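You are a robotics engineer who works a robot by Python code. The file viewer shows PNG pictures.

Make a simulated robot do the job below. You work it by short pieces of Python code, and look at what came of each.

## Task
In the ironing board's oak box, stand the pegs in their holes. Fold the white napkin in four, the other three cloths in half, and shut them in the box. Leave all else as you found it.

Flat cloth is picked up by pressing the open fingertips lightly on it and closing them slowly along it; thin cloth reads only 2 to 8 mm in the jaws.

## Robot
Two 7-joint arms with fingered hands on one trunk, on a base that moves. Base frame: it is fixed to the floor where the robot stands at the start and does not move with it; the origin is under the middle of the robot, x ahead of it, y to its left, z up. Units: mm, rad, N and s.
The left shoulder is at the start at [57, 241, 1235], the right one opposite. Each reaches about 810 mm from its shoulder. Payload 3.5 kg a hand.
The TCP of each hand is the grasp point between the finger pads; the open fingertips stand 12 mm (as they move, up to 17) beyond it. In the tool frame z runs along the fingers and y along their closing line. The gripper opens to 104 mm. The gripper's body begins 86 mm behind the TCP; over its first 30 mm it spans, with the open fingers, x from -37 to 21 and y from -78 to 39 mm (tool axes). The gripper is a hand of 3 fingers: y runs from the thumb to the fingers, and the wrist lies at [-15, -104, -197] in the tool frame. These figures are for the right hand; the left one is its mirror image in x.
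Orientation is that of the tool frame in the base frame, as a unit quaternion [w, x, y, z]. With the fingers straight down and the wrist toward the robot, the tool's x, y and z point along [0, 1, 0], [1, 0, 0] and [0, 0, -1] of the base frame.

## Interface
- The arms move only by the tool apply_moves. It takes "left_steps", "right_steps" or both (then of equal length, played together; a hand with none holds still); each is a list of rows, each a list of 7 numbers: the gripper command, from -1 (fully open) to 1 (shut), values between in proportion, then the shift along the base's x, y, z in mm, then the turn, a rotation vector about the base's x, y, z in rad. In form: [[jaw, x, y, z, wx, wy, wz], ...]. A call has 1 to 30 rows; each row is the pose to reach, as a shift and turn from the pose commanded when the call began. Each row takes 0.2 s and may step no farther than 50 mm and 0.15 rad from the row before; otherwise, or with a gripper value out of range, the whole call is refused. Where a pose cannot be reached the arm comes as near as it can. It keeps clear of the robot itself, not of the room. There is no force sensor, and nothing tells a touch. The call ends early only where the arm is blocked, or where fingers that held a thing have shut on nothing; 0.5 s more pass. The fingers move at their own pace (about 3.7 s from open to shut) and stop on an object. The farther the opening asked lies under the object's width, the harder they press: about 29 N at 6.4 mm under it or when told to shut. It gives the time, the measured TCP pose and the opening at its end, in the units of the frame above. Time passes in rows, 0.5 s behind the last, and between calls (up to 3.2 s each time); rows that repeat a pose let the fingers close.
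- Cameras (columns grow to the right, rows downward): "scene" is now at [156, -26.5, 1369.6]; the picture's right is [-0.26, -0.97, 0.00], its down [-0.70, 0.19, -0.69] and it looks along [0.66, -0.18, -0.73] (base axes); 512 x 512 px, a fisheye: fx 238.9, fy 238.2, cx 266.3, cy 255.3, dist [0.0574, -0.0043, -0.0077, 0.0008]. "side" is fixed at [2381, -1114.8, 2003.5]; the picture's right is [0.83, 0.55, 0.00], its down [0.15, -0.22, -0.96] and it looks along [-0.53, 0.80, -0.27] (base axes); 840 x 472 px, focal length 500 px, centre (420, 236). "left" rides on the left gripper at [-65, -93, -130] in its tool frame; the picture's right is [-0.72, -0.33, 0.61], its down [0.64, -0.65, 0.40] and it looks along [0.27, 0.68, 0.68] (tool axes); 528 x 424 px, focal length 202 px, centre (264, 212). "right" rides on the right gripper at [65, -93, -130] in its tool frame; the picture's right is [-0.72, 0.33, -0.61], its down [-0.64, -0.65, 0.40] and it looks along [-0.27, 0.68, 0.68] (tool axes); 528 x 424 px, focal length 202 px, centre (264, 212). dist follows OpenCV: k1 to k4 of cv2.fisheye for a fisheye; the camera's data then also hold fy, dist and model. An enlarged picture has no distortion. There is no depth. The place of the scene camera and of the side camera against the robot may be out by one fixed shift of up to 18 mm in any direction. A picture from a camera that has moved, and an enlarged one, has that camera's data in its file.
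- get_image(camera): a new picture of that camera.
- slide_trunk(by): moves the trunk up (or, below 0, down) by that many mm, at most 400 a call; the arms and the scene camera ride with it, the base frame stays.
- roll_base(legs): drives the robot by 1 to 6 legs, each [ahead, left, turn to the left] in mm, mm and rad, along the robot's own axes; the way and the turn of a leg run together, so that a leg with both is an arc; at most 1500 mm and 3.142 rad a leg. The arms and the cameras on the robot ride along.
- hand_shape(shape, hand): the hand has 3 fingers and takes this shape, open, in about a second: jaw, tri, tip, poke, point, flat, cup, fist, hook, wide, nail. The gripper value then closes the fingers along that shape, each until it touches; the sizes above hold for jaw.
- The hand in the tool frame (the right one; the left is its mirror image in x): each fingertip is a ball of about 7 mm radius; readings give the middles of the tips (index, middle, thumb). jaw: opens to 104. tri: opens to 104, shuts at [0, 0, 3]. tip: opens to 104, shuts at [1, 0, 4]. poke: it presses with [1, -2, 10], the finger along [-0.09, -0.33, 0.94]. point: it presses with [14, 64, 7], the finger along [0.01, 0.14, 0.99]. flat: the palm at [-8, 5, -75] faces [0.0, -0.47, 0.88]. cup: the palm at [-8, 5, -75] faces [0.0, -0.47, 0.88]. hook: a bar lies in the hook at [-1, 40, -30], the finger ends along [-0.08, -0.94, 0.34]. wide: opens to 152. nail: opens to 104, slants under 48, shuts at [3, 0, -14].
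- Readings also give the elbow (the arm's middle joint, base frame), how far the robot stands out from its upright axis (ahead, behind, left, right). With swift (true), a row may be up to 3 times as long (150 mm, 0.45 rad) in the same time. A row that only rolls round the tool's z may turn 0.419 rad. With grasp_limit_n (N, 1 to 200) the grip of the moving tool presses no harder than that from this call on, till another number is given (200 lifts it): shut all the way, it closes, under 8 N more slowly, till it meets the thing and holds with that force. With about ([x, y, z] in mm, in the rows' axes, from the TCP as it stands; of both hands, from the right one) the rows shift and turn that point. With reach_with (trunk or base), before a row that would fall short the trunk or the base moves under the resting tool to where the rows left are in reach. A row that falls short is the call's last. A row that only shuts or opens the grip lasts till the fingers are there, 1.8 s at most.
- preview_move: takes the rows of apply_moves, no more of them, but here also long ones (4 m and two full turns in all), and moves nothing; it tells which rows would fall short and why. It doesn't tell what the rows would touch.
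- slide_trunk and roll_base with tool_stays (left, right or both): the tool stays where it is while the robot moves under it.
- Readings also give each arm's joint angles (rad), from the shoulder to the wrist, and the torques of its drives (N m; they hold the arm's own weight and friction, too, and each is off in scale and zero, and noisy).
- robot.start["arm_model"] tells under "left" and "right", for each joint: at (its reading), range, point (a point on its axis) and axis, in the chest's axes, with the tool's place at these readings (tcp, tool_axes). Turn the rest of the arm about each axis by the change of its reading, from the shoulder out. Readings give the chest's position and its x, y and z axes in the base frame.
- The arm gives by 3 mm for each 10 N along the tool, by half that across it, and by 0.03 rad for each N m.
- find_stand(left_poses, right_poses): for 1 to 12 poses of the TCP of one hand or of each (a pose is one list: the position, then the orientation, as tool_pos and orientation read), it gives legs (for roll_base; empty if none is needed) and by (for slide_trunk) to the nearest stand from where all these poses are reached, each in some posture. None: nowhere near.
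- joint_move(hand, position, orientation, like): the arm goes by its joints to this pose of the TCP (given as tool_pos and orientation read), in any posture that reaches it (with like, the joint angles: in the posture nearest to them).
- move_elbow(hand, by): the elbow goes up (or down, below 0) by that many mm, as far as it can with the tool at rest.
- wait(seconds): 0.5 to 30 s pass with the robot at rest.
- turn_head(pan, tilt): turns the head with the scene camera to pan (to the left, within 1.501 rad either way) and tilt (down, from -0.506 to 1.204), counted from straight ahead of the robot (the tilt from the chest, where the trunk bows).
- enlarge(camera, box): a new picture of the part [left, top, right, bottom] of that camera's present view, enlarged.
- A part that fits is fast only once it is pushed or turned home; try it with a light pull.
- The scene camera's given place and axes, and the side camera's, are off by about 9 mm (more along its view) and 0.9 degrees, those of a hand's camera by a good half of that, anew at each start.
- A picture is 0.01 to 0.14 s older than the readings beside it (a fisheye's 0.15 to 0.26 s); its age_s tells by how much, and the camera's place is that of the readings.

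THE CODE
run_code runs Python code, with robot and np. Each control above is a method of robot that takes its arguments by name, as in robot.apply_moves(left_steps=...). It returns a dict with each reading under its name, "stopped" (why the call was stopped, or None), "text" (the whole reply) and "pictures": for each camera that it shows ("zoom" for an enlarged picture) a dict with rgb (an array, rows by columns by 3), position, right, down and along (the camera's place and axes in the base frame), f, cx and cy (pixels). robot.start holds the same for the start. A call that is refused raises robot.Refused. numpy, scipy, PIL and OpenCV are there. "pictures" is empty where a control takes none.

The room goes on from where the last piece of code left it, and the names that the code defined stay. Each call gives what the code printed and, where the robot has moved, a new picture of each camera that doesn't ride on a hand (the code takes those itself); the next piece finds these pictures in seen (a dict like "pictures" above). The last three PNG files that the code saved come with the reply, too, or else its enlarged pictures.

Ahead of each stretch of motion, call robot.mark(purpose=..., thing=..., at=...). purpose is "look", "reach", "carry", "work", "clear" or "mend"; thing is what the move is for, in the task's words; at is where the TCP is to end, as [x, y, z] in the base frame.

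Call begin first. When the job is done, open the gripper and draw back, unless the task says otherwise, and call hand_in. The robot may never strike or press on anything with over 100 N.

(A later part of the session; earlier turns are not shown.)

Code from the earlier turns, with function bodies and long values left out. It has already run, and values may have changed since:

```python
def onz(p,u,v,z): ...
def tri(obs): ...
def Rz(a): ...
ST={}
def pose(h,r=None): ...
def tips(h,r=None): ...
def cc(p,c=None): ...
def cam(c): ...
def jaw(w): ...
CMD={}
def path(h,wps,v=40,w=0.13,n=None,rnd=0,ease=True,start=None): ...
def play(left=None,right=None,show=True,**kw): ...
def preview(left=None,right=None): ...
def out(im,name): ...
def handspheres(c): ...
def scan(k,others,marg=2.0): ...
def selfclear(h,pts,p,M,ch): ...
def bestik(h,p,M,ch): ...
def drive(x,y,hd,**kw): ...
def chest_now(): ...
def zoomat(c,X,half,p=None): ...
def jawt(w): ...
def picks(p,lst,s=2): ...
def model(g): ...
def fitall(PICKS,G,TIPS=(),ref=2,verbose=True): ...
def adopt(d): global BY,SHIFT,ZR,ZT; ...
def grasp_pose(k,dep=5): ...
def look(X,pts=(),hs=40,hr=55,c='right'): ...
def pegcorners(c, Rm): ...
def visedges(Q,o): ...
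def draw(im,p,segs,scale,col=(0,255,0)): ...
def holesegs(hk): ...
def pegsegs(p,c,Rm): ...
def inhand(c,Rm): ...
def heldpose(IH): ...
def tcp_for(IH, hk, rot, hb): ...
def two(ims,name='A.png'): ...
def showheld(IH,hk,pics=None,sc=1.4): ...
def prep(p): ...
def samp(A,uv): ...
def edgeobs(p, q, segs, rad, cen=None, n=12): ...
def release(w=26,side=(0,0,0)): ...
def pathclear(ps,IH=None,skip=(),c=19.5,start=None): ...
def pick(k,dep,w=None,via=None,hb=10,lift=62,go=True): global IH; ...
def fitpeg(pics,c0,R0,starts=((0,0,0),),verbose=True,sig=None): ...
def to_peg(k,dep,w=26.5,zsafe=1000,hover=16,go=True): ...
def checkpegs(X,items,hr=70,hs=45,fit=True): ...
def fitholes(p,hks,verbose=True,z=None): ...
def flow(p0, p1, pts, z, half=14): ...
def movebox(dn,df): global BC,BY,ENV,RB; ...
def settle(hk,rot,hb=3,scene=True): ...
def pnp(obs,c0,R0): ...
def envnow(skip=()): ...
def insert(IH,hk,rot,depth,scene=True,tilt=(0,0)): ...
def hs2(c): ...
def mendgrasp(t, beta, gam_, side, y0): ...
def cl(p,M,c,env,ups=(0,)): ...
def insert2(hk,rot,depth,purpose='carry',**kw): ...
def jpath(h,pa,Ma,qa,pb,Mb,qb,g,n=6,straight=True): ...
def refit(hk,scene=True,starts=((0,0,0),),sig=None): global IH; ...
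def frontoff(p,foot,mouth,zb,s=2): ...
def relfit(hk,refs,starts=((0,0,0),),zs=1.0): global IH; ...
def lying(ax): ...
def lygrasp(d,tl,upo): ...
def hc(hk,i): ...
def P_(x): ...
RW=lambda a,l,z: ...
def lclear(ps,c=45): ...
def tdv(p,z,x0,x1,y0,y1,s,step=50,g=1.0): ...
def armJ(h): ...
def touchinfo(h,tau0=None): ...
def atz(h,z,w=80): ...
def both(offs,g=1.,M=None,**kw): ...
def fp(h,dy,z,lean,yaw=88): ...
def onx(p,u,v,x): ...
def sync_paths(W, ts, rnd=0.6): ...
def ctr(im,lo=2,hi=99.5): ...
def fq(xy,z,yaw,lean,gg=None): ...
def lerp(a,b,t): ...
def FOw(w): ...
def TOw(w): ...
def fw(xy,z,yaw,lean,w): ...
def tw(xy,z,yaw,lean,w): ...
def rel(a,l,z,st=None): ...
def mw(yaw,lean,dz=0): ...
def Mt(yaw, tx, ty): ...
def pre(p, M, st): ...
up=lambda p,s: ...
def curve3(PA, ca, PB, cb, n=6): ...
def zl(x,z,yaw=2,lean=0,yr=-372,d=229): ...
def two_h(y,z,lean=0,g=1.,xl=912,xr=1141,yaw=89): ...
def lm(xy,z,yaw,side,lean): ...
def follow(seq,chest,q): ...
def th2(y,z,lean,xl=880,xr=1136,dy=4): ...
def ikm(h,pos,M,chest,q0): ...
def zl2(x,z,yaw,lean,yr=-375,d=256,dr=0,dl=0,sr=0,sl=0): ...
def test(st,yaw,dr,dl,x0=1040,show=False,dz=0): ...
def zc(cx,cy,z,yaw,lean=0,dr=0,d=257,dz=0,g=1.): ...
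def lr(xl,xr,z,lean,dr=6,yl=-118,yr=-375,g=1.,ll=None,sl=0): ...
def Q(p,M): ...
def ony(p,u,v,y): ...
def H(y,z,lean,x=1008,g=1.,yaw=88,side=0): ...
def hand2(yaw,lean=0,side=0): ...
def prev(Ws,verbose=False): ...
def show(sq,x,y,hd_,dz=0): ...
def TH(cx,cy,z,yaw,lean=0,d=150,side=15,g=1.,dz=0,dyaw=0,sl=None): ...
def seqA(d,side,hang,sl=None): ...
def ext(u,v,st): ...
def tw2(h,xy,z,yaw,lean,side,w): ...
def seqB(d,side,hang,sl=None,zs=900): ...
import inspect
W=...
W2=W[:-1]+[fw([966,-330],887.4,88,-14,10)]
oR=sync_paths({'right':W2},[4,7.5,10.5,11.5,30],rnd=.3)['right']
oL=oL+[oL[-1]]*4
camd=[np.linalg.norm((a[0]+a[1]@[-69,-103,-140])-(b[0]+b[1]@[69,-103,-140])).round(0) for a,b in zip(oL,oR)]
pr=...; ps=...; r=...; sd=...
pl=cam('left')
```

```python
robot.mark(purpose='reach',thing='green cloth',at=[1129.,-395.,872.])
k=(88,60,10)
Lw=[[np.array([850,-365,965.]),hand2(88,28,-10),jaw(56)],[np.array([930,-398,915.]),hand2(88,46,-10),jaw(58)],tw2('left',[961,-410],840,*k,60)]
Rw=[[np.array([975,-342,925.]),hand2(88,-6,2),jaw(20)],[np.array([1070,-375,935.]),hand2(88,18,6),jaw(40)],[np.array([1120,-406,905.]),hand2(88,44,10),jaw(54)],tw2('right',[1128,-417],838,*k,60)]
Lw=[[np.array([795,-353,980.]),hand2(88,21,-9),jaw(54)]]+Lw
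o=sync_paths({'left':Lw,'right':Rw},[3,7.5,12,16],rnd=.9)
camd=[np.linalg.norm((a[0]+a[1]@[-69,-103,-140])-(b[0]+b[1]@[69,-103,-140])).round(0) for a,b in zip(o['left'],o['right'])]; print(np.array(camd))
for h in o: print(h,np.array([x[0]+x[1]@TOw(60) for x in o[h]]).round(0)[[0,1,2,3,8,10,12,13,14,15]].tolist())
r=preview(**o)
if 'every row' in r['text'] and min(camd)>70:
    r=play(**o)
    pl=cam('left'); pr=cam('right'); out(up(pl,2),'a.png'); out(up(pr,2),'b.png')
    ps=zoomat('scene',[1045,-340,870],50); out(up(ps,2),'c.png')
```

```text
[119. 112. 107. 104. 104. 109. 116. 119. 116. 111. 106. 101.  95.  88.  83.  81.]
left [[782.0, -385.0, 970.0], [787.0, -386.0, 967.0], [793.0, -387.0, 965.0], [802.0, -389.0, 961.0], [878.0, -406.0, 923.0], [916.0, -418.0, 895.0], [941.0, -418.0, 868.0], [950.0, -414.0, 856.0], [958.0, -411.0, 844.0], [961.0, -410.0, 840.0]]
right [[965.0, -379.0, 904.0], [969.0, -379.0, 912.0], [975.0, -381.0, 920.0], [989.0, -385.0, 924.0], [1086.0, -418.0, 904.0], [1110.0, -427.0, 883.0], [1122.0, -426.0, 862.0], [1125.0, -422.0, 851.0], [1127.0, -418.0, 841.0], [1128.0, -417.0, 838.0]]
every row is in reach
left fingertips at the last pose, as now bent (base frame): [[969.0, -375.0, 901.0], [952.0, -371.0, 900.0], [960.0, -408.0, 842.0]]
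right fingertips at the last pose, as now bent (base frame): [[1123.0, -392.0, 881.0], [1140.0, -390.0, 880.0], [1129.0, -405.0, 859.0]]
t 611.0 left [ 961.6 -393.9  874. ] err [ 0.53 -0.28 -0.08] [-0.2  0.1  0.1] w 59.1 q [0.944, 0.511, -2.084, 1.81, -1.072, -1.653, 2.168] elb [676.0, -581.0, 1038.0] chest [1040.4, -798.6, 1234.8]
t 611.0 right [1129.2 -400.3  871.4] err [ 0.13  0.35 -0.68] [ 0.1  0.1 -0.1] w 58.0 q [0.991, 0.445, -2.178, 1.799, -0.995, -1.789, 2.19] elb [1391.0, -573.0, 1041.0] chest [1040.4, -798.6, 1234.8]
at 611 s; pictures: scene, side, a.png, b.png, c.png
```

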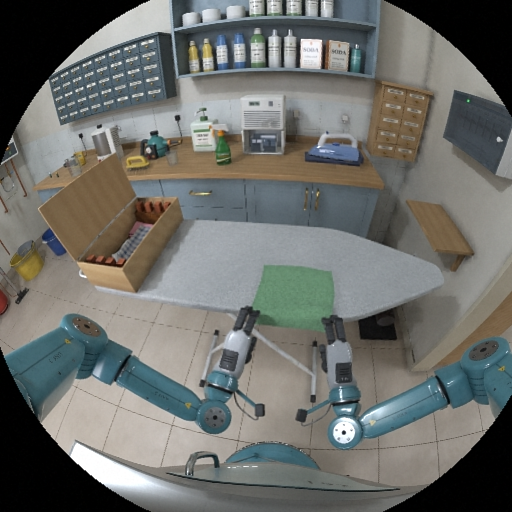

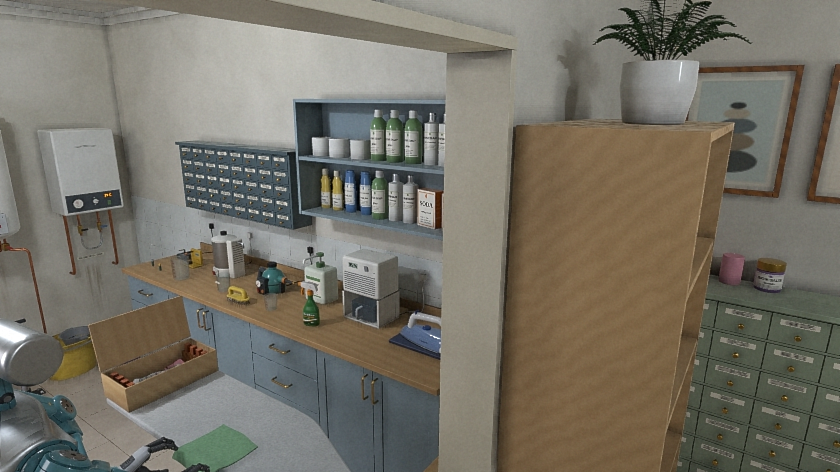

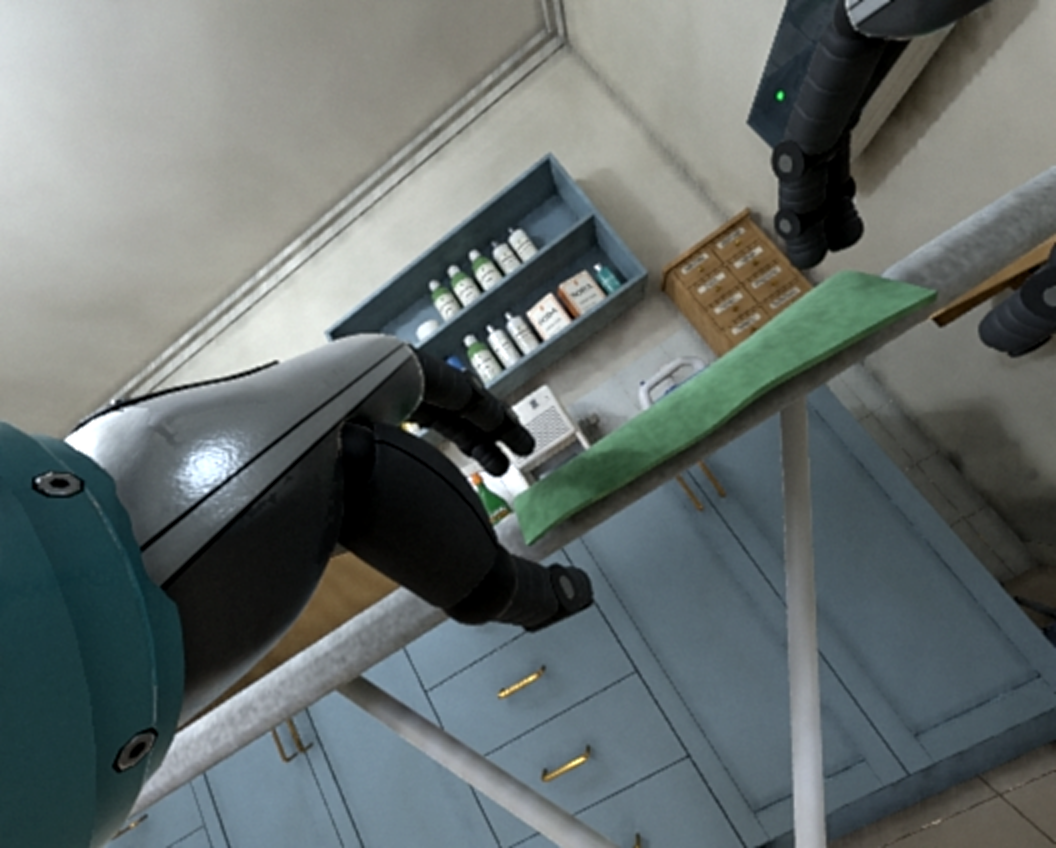

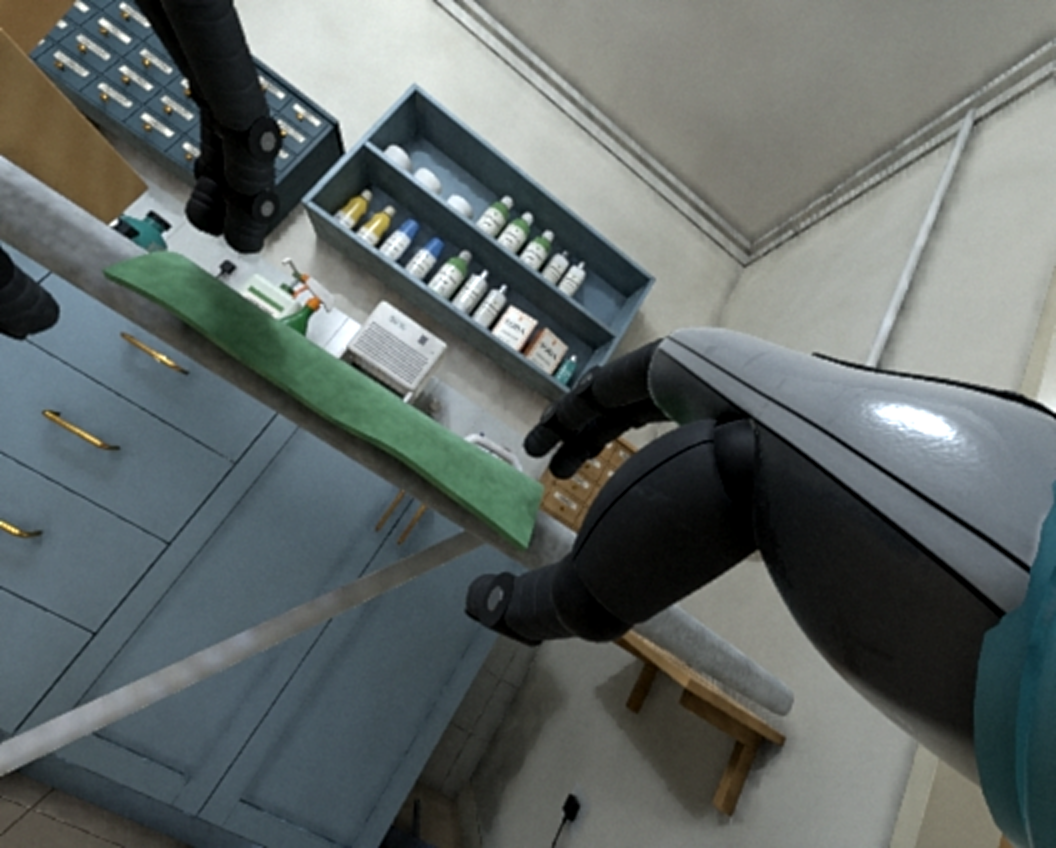

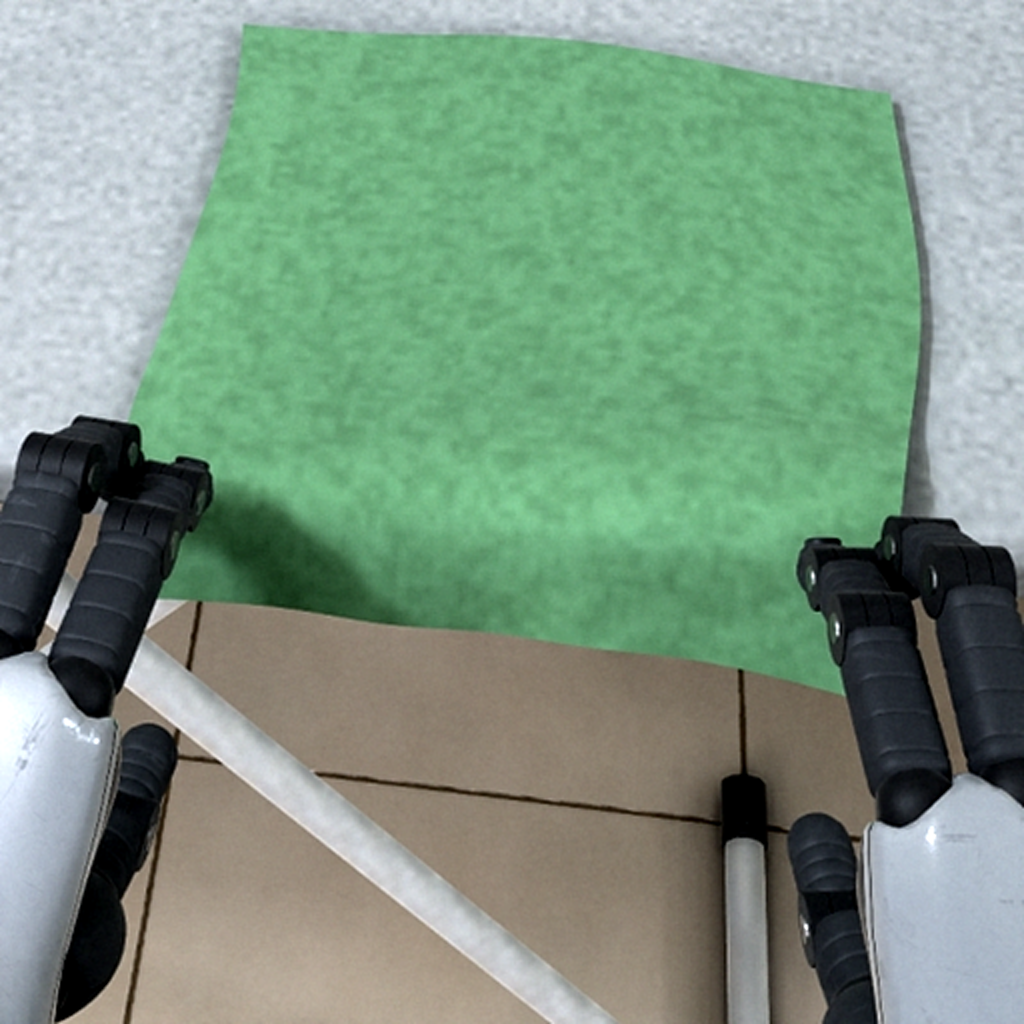

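```python
print('L',tri([(cc(pl),263.5,272),(cc(pr),52,136)]),'R',tri([(cc(pl),468.5,148),(cc(pr),263.5,274)]))
print('top L',tri([(cc(pl),256.5,250),(cc(pr),82,126)]),'R',tri([(cc(pl),425,135.5),(cc(pr),271.5,243)]))
print('farL',tri([(cc(ps),122,12),(cc(sd),479,139)]),'farR',tri([(cc(ps),445.5,46.5),(cc(sd),719,294)]))
print(tips('left'),tips('right'))
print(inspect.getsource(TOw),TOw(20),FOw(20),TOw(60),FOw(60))
```

```text
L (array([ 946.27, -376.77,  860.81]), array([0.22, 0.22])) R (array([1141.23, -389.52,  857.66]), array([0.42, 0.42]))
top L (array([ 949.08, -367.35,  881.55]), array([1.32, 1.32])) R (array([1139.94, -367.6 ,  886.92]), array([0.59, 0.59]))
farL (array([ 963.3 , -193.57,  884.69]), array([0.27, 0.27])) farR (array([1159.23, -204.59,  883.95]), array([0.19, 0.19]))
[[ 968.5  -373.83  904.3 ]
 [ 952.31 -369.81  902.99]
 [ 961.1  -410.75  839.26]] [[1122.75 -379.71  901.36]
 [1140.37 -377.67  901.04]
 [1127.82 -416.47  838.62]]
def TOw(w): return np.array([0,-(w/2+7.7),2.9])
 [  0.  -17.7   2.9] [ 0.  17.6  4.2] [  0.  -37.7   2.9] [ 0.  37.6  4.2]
at 611 s; pictures: none, as the robot has not moved
```

```python
Lw=[tw2('left',[961,-382],840,*k,60),tw2('left',[961,-362],841,*k,60),tw2('left',[961,-365],847,*k,54),tw2('left',[961,-369],855,*k,45),tw2('left',[961,-372],864,*k,33),tw2('left',[961,-374],873,*k,20)]
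Rw=[tw2('right',[1128,-392],838,*k,60),tw2('right',[1128,-371],840,*k,60),tw2('right',[1128,-374],847,*k,54),tw2('right',[1128,-378],855,*k,45),tw2('right',[1128,-382],864,*k,33),tw2('right',[1128,-386],873,*k,20)]
o=sync_paths({'left':Lw,'right':Rw},[2.5,5,7,9.5,12,15],rnd=.25)
for h in o: print(h,np.array([x[0]+x[1]@FOw(104*(1-x[2])/2) for x in o[h]]).round(0)[4:].tolist())
r=preview(**o)
if 'every row' in r['text']:
    r=play(**o); print(tips('left'),tips('right'))
    a=zoomat('left',pose('left')[0],50); b=zoomat('right',pose('right')[0],50); two([up(a,1.4),up(b,1.4)],'a.png')
    ps=zoomat('scene',[1045,-340,870],50); out(up(ps,2),'c.png')
```

```text
left [[963.0, -326.0, 905.0], [963.0, -326.0, 906.0], [962.0, -329.0, 906.0], [962.0, -333.0, 906.0], [962.0, -337.0, 907.0], [962.0, -341.0, 906.0], [962.0, -345.0, 906.0], [962.0, -348.0, 905.0], [962.0, -351.0, 904.0], [962.0, -354.0, 903.0], [962.0, -355.0, 903.0]]
right [[1129.0, -335.0, 904.0], [1129.0, -335.0, 905.0], [1129.0, -338.0, 906.0], [1129.0, -342.0, 906.0], [1129.0, -346.0, 907.0], [1129.0, -350.0, 906.0], [1129.0, -354.0, 906.0], [1129.0, -358.0, 905.0], [1129.0, -362.0, 904.0], [1128.0, -366.0, 903.0], [1128.0, -367.0, 903.0]]
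every row is in reach
left fingertips at the last pose, as now bent (base frame): [[968.0, -346.0, 920.0], [951.0, -343.0, 919.0], [961.0, -384.0, 855.0]]
right fingertips at the last pose, as now bent (base frame): [[1123.0, -359.0, 919.0], [1140.0, -356.0, 919.0], [1128.0, -396.0, 856.0]]
t 614.9 left [ 961.1 -367.6  889.6] err [ 0.38  0.01 -0.16] [0.2 0.1 0. ] w 21.9 q [0.99, 0.529, -2.04, 1.813, -1.038, -1.59, 2.164] elb [672.0, -573.0, 1049.0] chest [1040.4, -798.6, 1234.5]
t 614.9 right [1129.1 -379.4  889.5] err [ 0.37  0.24 -0.26] [-0.   0.1 -0.1] w 17.9 q [0.948, 0.517, -2.018, 1.833, -1.038, -1.655, 2.117] elb [1409.0, -585.0, 1040.0] chest [1040.4, -798.6, 1234.5]
[[ 968.47 -357.17  902.72]
 [ 951.51 -353.56  902.4 ]
 [ 961.18 -374.06  873.36]] [[1123.79 -368.74  902.52]
 [1139.62 -365.92  901.22]
 [1127.65 -385.44  873.5 ]]
at 615 s; pictures: scene, side, a.png, c.png
```

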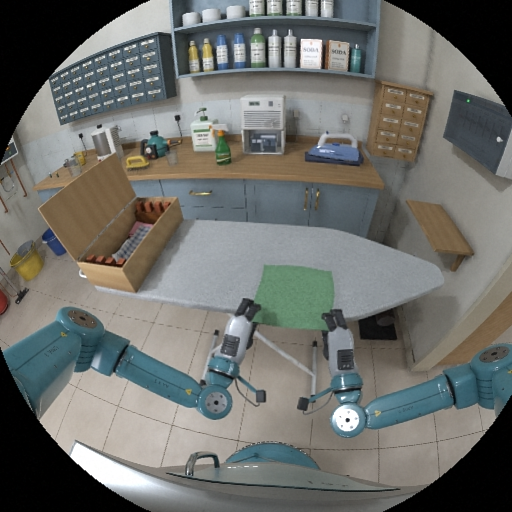

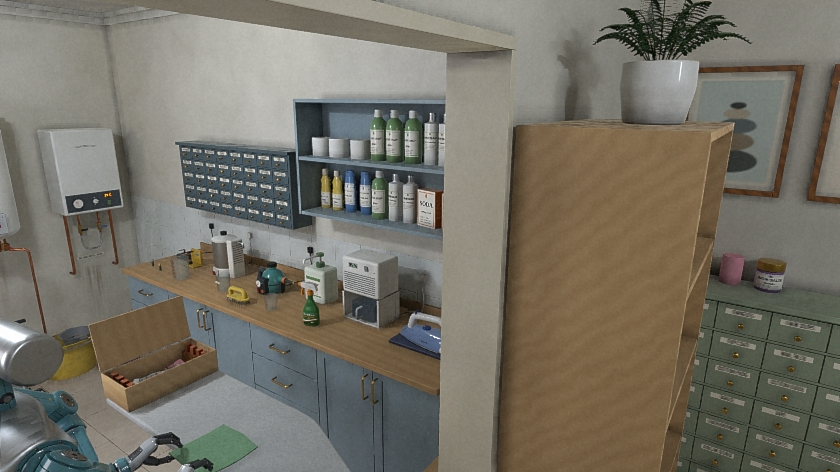

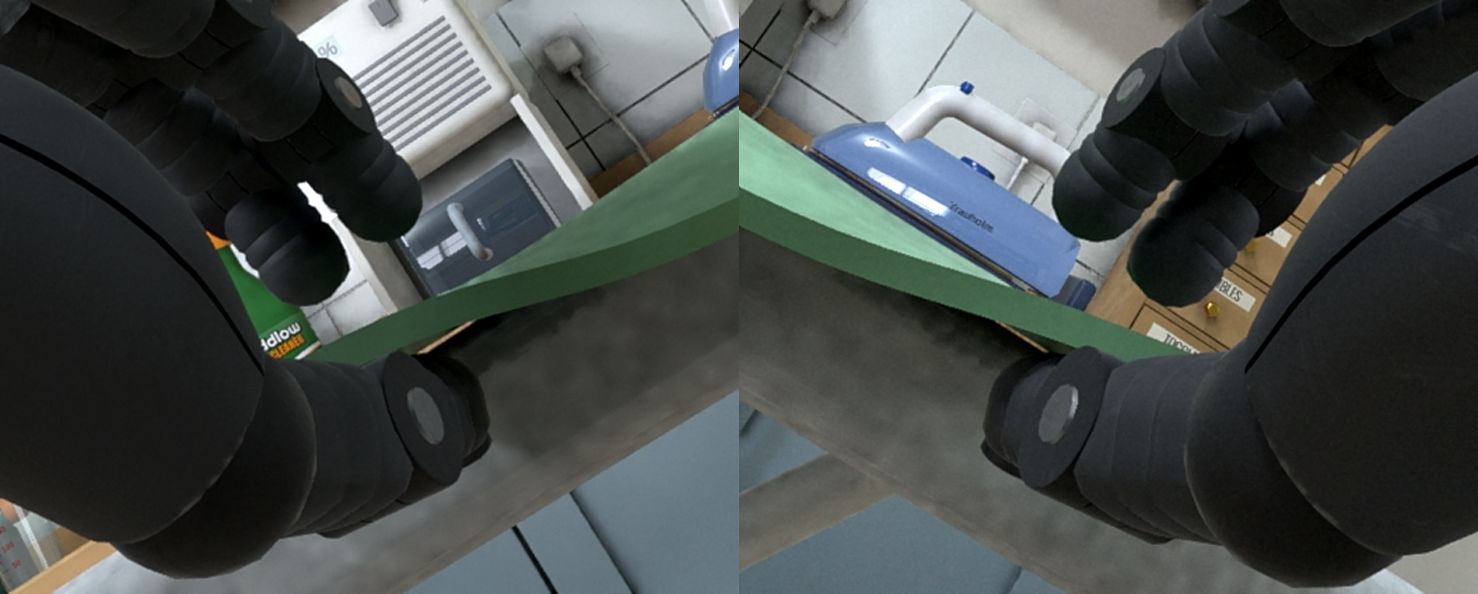

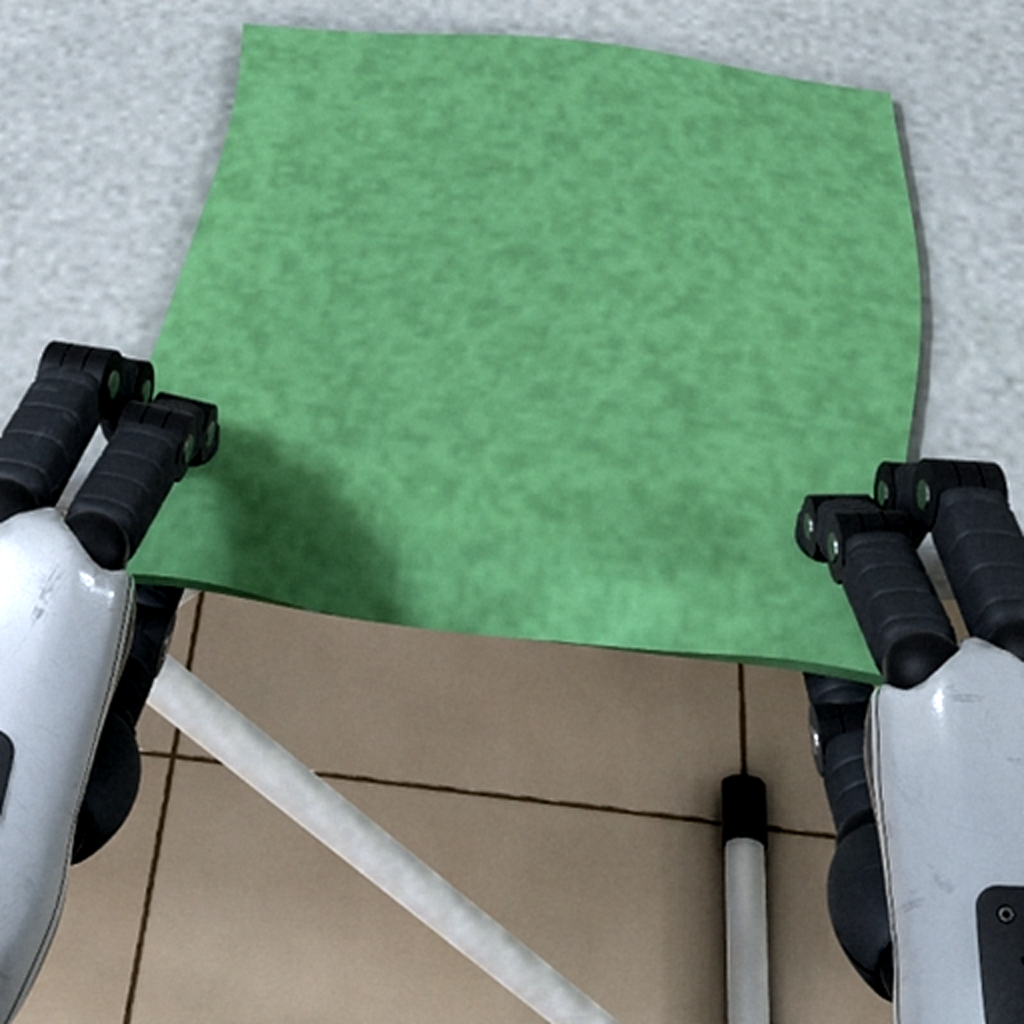

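```python
ML,MR=CMD['left'][1],CMD['right'][1]
o=sync_paths({'left':[[np.array([960.7,-370,889.]),ML,jaw(8)],[np.array([960.7,-370,889.]),ML,1.]],
              'right':[[np.array([1128.7,-382,889.]),MR,jaw(8)],[np.array([1128.7,-382,889.]),MR,1.]]},[2,4],rnd=0)
r=play(**o,grasp_limit_n=15)
a=zoomat('left',pose('left')[0],50); b=zoomat('right',pose('right')[0],50); two([up(a,1.4),up(b,1.4)],'a.png')
ps=zoomat('scene',[1045,-340,870],50); out(up(ps,2),'c.png')
```

```text
t 616.8 left [ 961.3 -369.9  888.6] err [ 0.6  0.1 -0.4] [0.2 0.1 0. ] w 4.4 q [0.984, 0.529, -2.042, 1.815, -1.042, -1.595, 2.162] elb [672.0, -574.0, 1048.0] chest [1040.4, -798.6, 1234.5]
t 616.8 right [1129.  -381.8  888.5] err [ 0.3  0.2 -0.5] [-0.   0.1 -0. ] w 6.9 q [0.942, 0.517, -2.018, 1.834, -1.044, -1.658, 2.115] elb [1409.0, -586.0, 1039.0] chest [1040.4, -798.6, 1234.5]
at 617 s; pictures: scene, side, a.png, c.png
```

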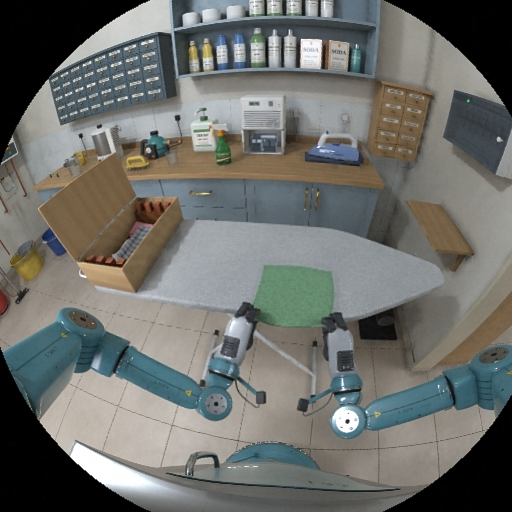

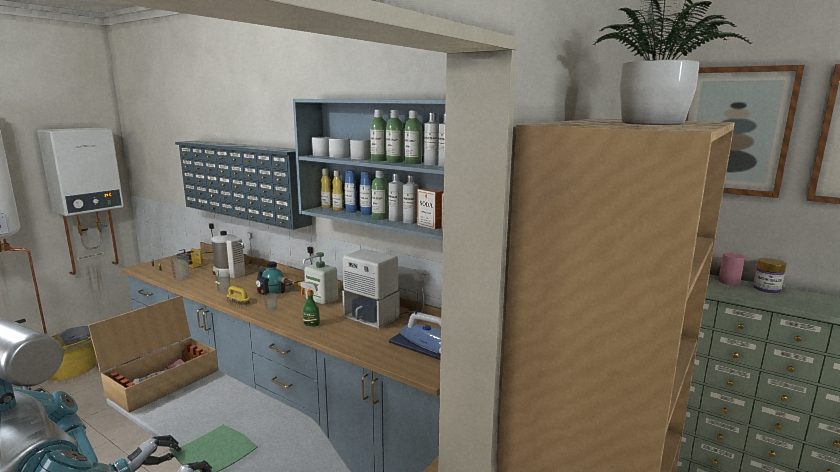

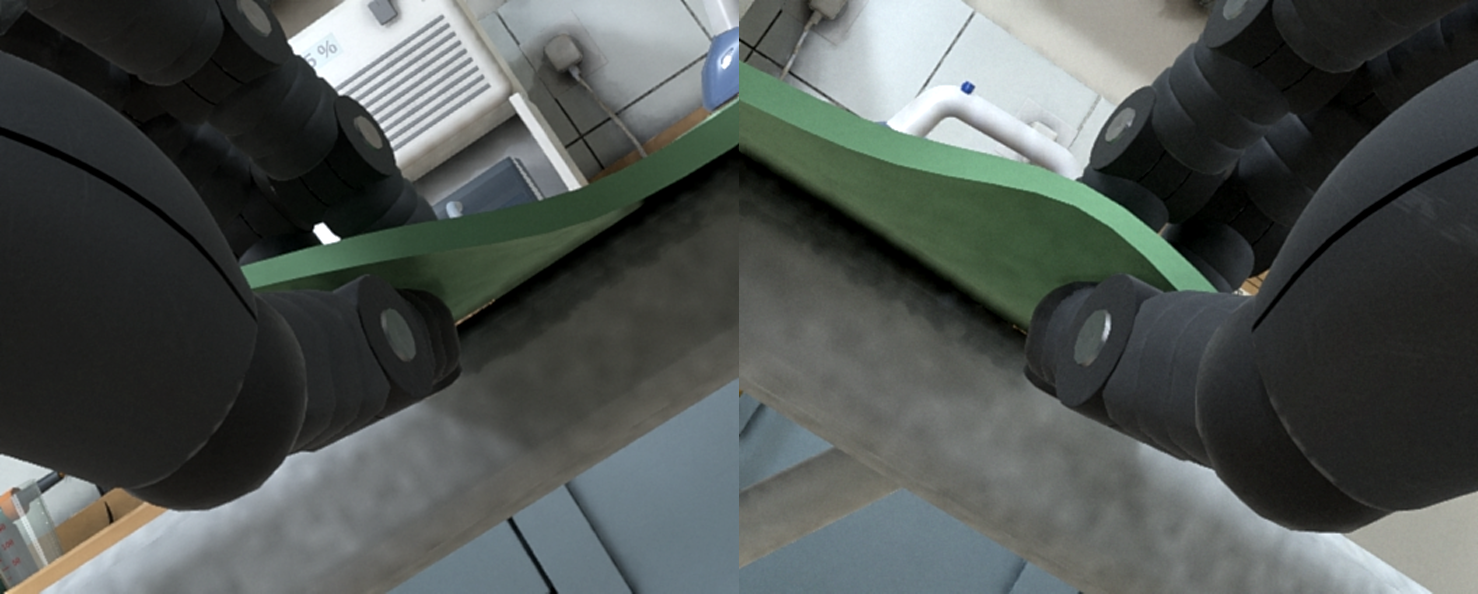

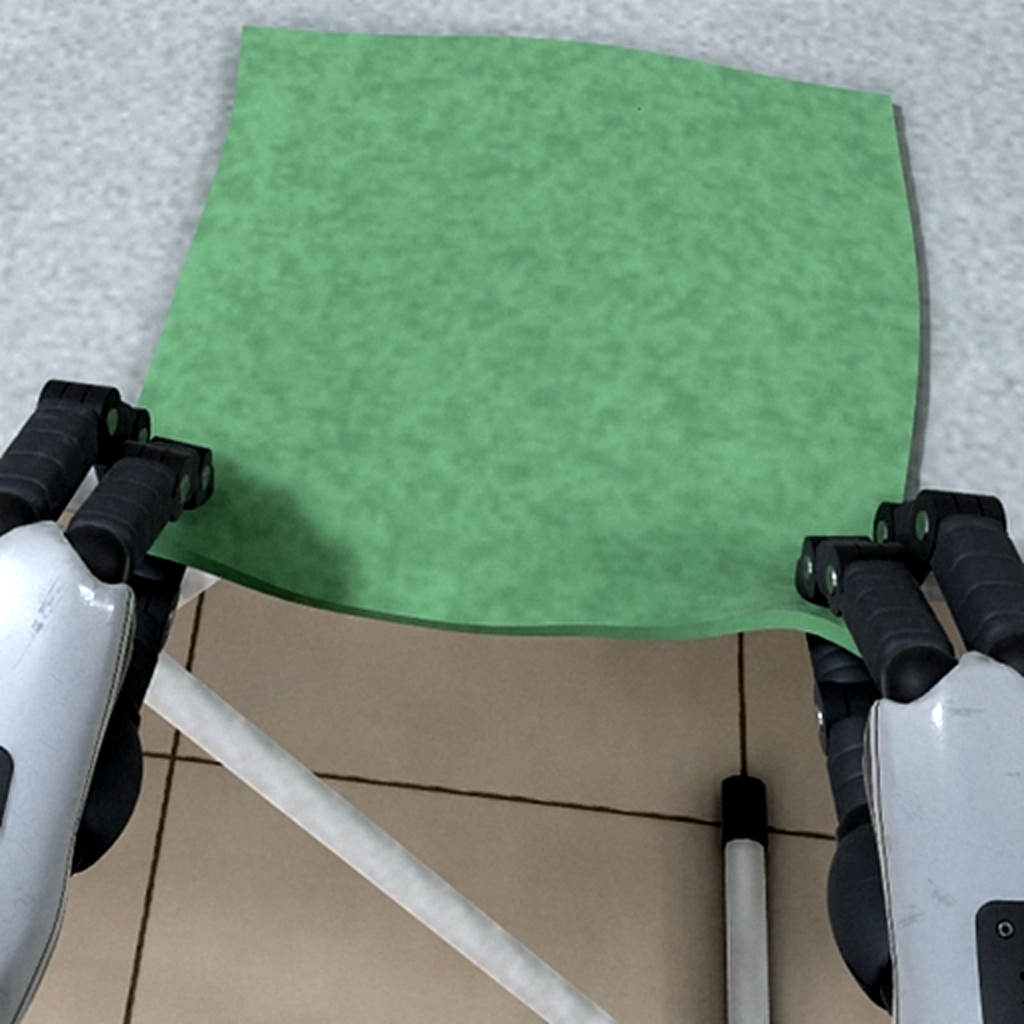

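```python
D2=168.; kk=dict(d=D2,side=10)
robot.mark(purpose='work',thing='green cloth',at=[1221.,-338.,1185.])
seq=[TH(1048,-364,925,87,50,**kk),TH(1068,-338,995,90,30,**kk),TH(1105,-332,1085,97,14,**kk),TH(1140,-358,1185,104,6,**kk)]
o=sync_paths({h:[W[h] for W in seq] for h in('left','right')},[3,7,11,16],rnd=.8)
print(np.array([np.linalg.norm(a[0]-b[0]) for a,b in zip(o['left'],o['right'])]).round(1))
r=preview(**o)
if 'every row' in r['text']:
    r=play(**o)
    ps=zoomat('scene',[1140,-350,1100],85); out(up(ps,2),'c.png')
    pl=cam('left'); pr=cam('right'); two([up(pl,1.4),up(pr,1.4)],'a.png')
```

```text
[168.4 168.2 168.1 168.  167.9 167.9 167.9 167.8 167.7 167.8 167.8 167.7 167.7 167.7 167.9 168. ]
every row is in reach
left fingertips at the last pose, as now bent (base frame): [[1064.0, -368.0, 1183.0], [1047.0, -373.0, 1181.0], [1061.0, -384.0, 1182.0]]
right fingertips at the last pose, as now bent (base frame): [[1215.0, -331.0, 1185.0], [1229.0, -326.0, 1181.0], [1223.0, -343.0, 1182.0]]
t 620.7 left [1059.  -378.1 1184.6] err [ 0.5   0.22 -0.4 ] [-0.1 -0.  -0.1] w 3.7 q [1.911, 0.208, -1.351, 1.908, 1.101, -1.852, 1.869] elb [768.0, -485.0, 1309.0] chest [1040.4, -798.6, 1234.9]
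t 620.7 right [1221.4 -338.  1185.3] err [-0.1  -0.32  0.3 ] [-0.   0.1  0.1] w 6.9 q [1.962, 0.993, -1.459, 2.011, 1.424, -1.182, 0.895] elb [1519.0, -602.0, 1289.0] chest [1040.4, -798.6, 1234.9]
at 623 s; pictures: scene, side, c.png, a.png
```

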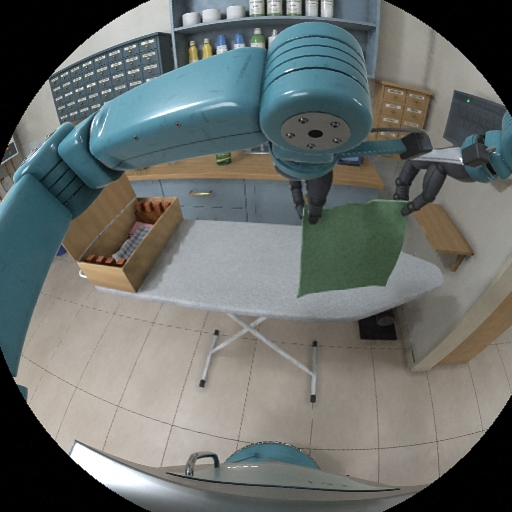

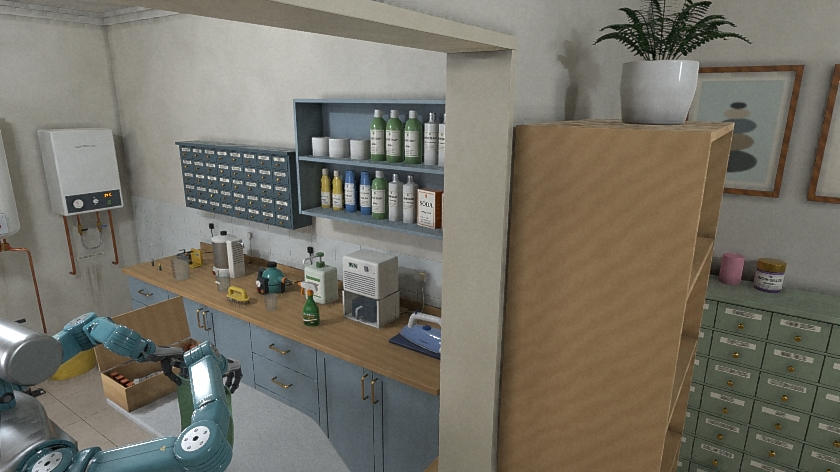

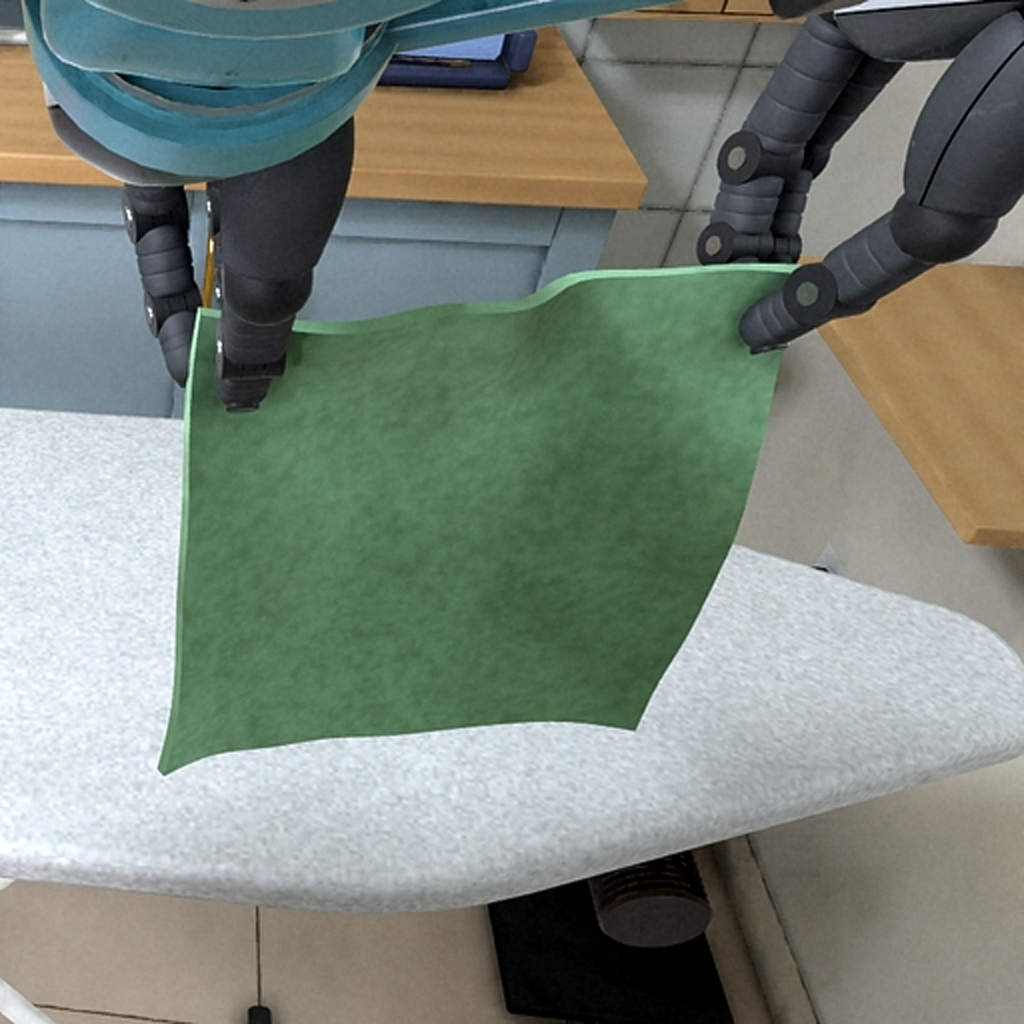

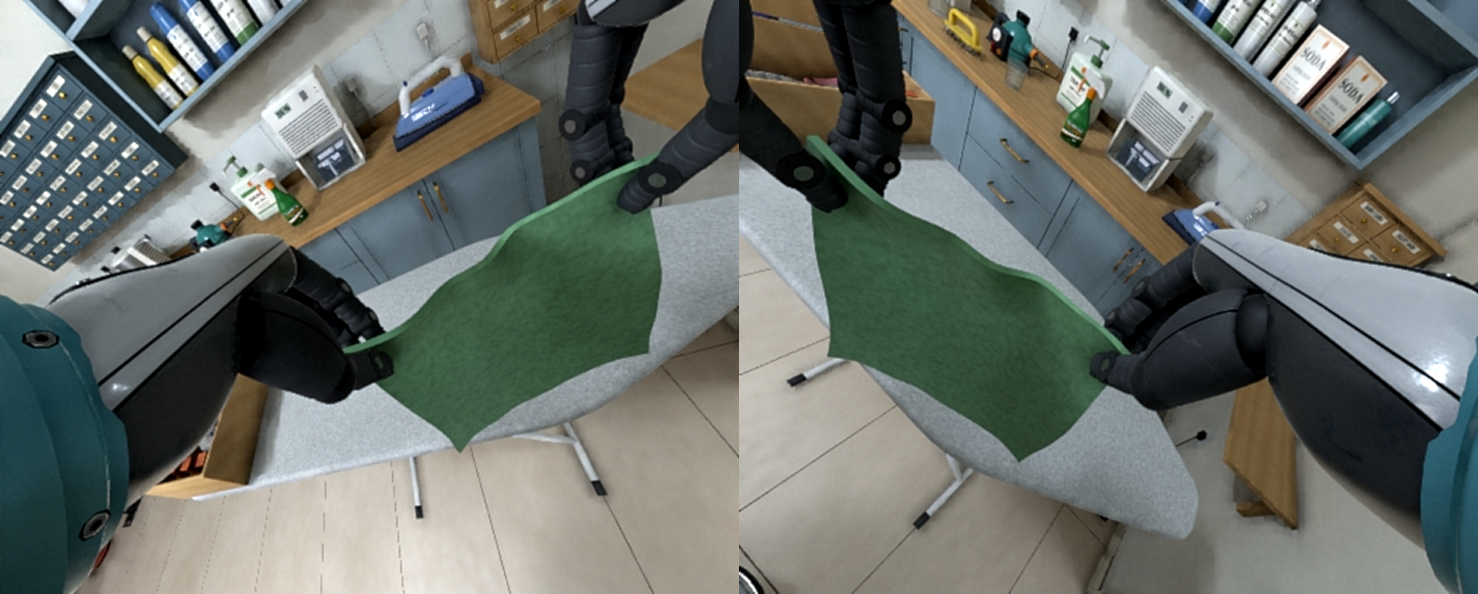

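```python
A=tri([(cc(ps),82,387.5),(cc(pl),461/1.4,452/1.4),(cc(pr),(828-739)/1.4,356/1.4)]); B=tri([(cc(ps),318.5,365),(cc(pl),648/1.4,353/1.4),(cc(pr),(1019-739)/1.4,461/1.4)])
T=tri([(cc(ps),99.5,154),(cc(pr),(813-739)/1.4,136/1.4)])
print(A,B,T)
for X in (A[0],B[0],T[0]): print((Rz(-np.radians(104))@(X-[1140,-358,1185])).round(0))
sq=[TH(612,-178,1183,162,6,**kk),TH(584,-152,1165,176,6,**kk),TH(580,-148,1120,178,6,**kk),TH(576,-148,1083,178,8,**kk),TH(515,-146.5,1035,178,16,**kk),TH(472,-145,1005,178,22,**kk),TH(500,-145.5,990,178,22,**kk),TH(530,-146,962,178,16,**kk),TH(550,-146.5,930,178,7,**kk)]
for W in sq: print(lclear([W['left']],10).round(0),pathclear([W['right']],c=10,start=W['right'])[0].round(0))
show(sq,900,-612,134)
```

```text
(array([1054.67, -396.85, 1004.58]), array([1.34, 0.79, 0.56])) (array([1240.91, -353.21, 1002.36]), array([1.23, 1.81, 3.03])) (array([1048.69, -380.82, 1200.41]), array([0.23, 0.23]))
[ -17.   92. -180.]
[ -20.  -99. -183.]
[-0. 94. 15.]
clear hand [196.] min 196.3
[153.] 196.0
clear hand [151.] min 150.6
[144.] 151.0
clear hand [134.] min 133.6
[134.] 134.0
clear hand [98.] min 98.0
[98.] 98.0
clear hand [63.] min 63.1
[63.] 63.0
clear hand [20.] min 19.7
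[20.] 20.0
clear hand [45.] min 44.7
[45.] 45.0
clear hand [32.] min 31.7
[34.] 32.0
clear hand [11.] min 10.7
[11.] 11.0
 l [ 2.32  0.08 -1.79  1.76  1.45 -1.56  2.16] e0 [ 518. -559. 1412.] r [ 1.57  0.79 -0.99  1.69  1.42 -1.32  0.42] e0 [1015. -101. 1227.]
 l [ 2.32 -0.08 -1.9   1.53  1.55 -1.6   2.28] e0 [ 556. -526. 1407.] r [ 1.57  0.59 -0.98  1.26  1.55 -1.32 -0.08] e0 [ 955. -111. 1224.]
 l [ 2.21 -0.11 -1.93  1.54  1.48 -1.61  2.37] e0 [ 550. -509. 1378.] r [ 1.49  0.58 -0.99  1.23  1.55 -1.26 -0.16] e0 [ 953. -113. 1202.]
 l [ 2.13 -0.13 -1.96  1.56  1.38 -1.62  2.44] e0 [ 546. -498. 1354.] r [ 1.4   0.6  -0.99  1.26  1.54 -1.16 -0.19] e0 [ 962. -115. 1179.]
 l [ 1.99 -0.09 -2.07  1.55  1.14 -1.62  2.45] e0 [ 525. -495. 1313.] r [ 1.32  0.45 -0.99  1.06  1.56 -0.93 -0.38] e0 [ 925. -133. 1152.]
 l [ 1.87 -0.06 -2.13  1.49  0.96 -1.64  2.44] e0 [ 512. -495. 1279.] r [ 1.28  0.3  -0.94  0.82  1.64 -0.81 -0.63] e0 [ 888. -156. 1137.]
 l [ 1.84 -0.12 -2.13  1.49  0.97 -1.68  2.49] e0 [ 526. -484. 1268.] r [ 1.2   0.41 -0.94  0.99  1.62 -0.79 -0.58] e0 [ 922. -146. 1120.]
 l [ 1.77 -0.13 -2.09  1.47  0.98 -1.66  2.52] e0 [ 528. -480. 1250.] r [ 1.18  0.47 -0.99  1.05  1.58 -0.83 -0.5 ] e0 [ 939. -141. 1116.]
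 l [ 1.66 -0.08 -1.99  1.46  0.95 -1.61  2.48] e0 [ 516. -488. 1219.] r [ 1.21  0.45 -1.06  0.99  1.53 -0.92 -0.45] e0 [ 932. -142. 1120.]
at 623 s; pictures: none, as the robot has not moved
```

```python
robot.mark(purpose='carry',thing='green cloth',at=[680.,-145.,1185.])
r=drive(900,-612,np.radians(134))
print(ST['robot x, y, heading'],pose('left')[0],pose('right')[0],ST['left_grip_width'],ST['right_grip_width'])
ps=zoomat('scene',[560,-160,950],70); out(up(ps,2),'c.png')
pl=cam('left'); pr=cam('right'); out(up(pl,2),'a.png'); out(up(pr,2),'b.png')
```

```text
t 626.4 stopped None base [898.8, -612.0, 2.33]
  left [596.1, -270.3, 1184.4] [0.052, -0.478, 0.873, 0.087] w 3.7 q [1.909, 0.208, -1.351, 1.911, 1.101, -1.852, 1.869] elb [461.0, -550.0, 1309.0]
  right [684.6, -128.1, 1184.9] [-0.102, -0.487, 0.867, 0.003] w 6.9 q [1.96, 0.991, -1.459, 2.011, 1.422, -1.182, 0.897] elb [1083.0, -110.0, 1289.0]
[898.8, -612.0, 2.33] [ 596.1 -270.3 1184.4] [ 684.6 -128.1 1184.9] 3.7 6.9
at 629 s; pictures: scene, side, c.png, a.png, b.png
```

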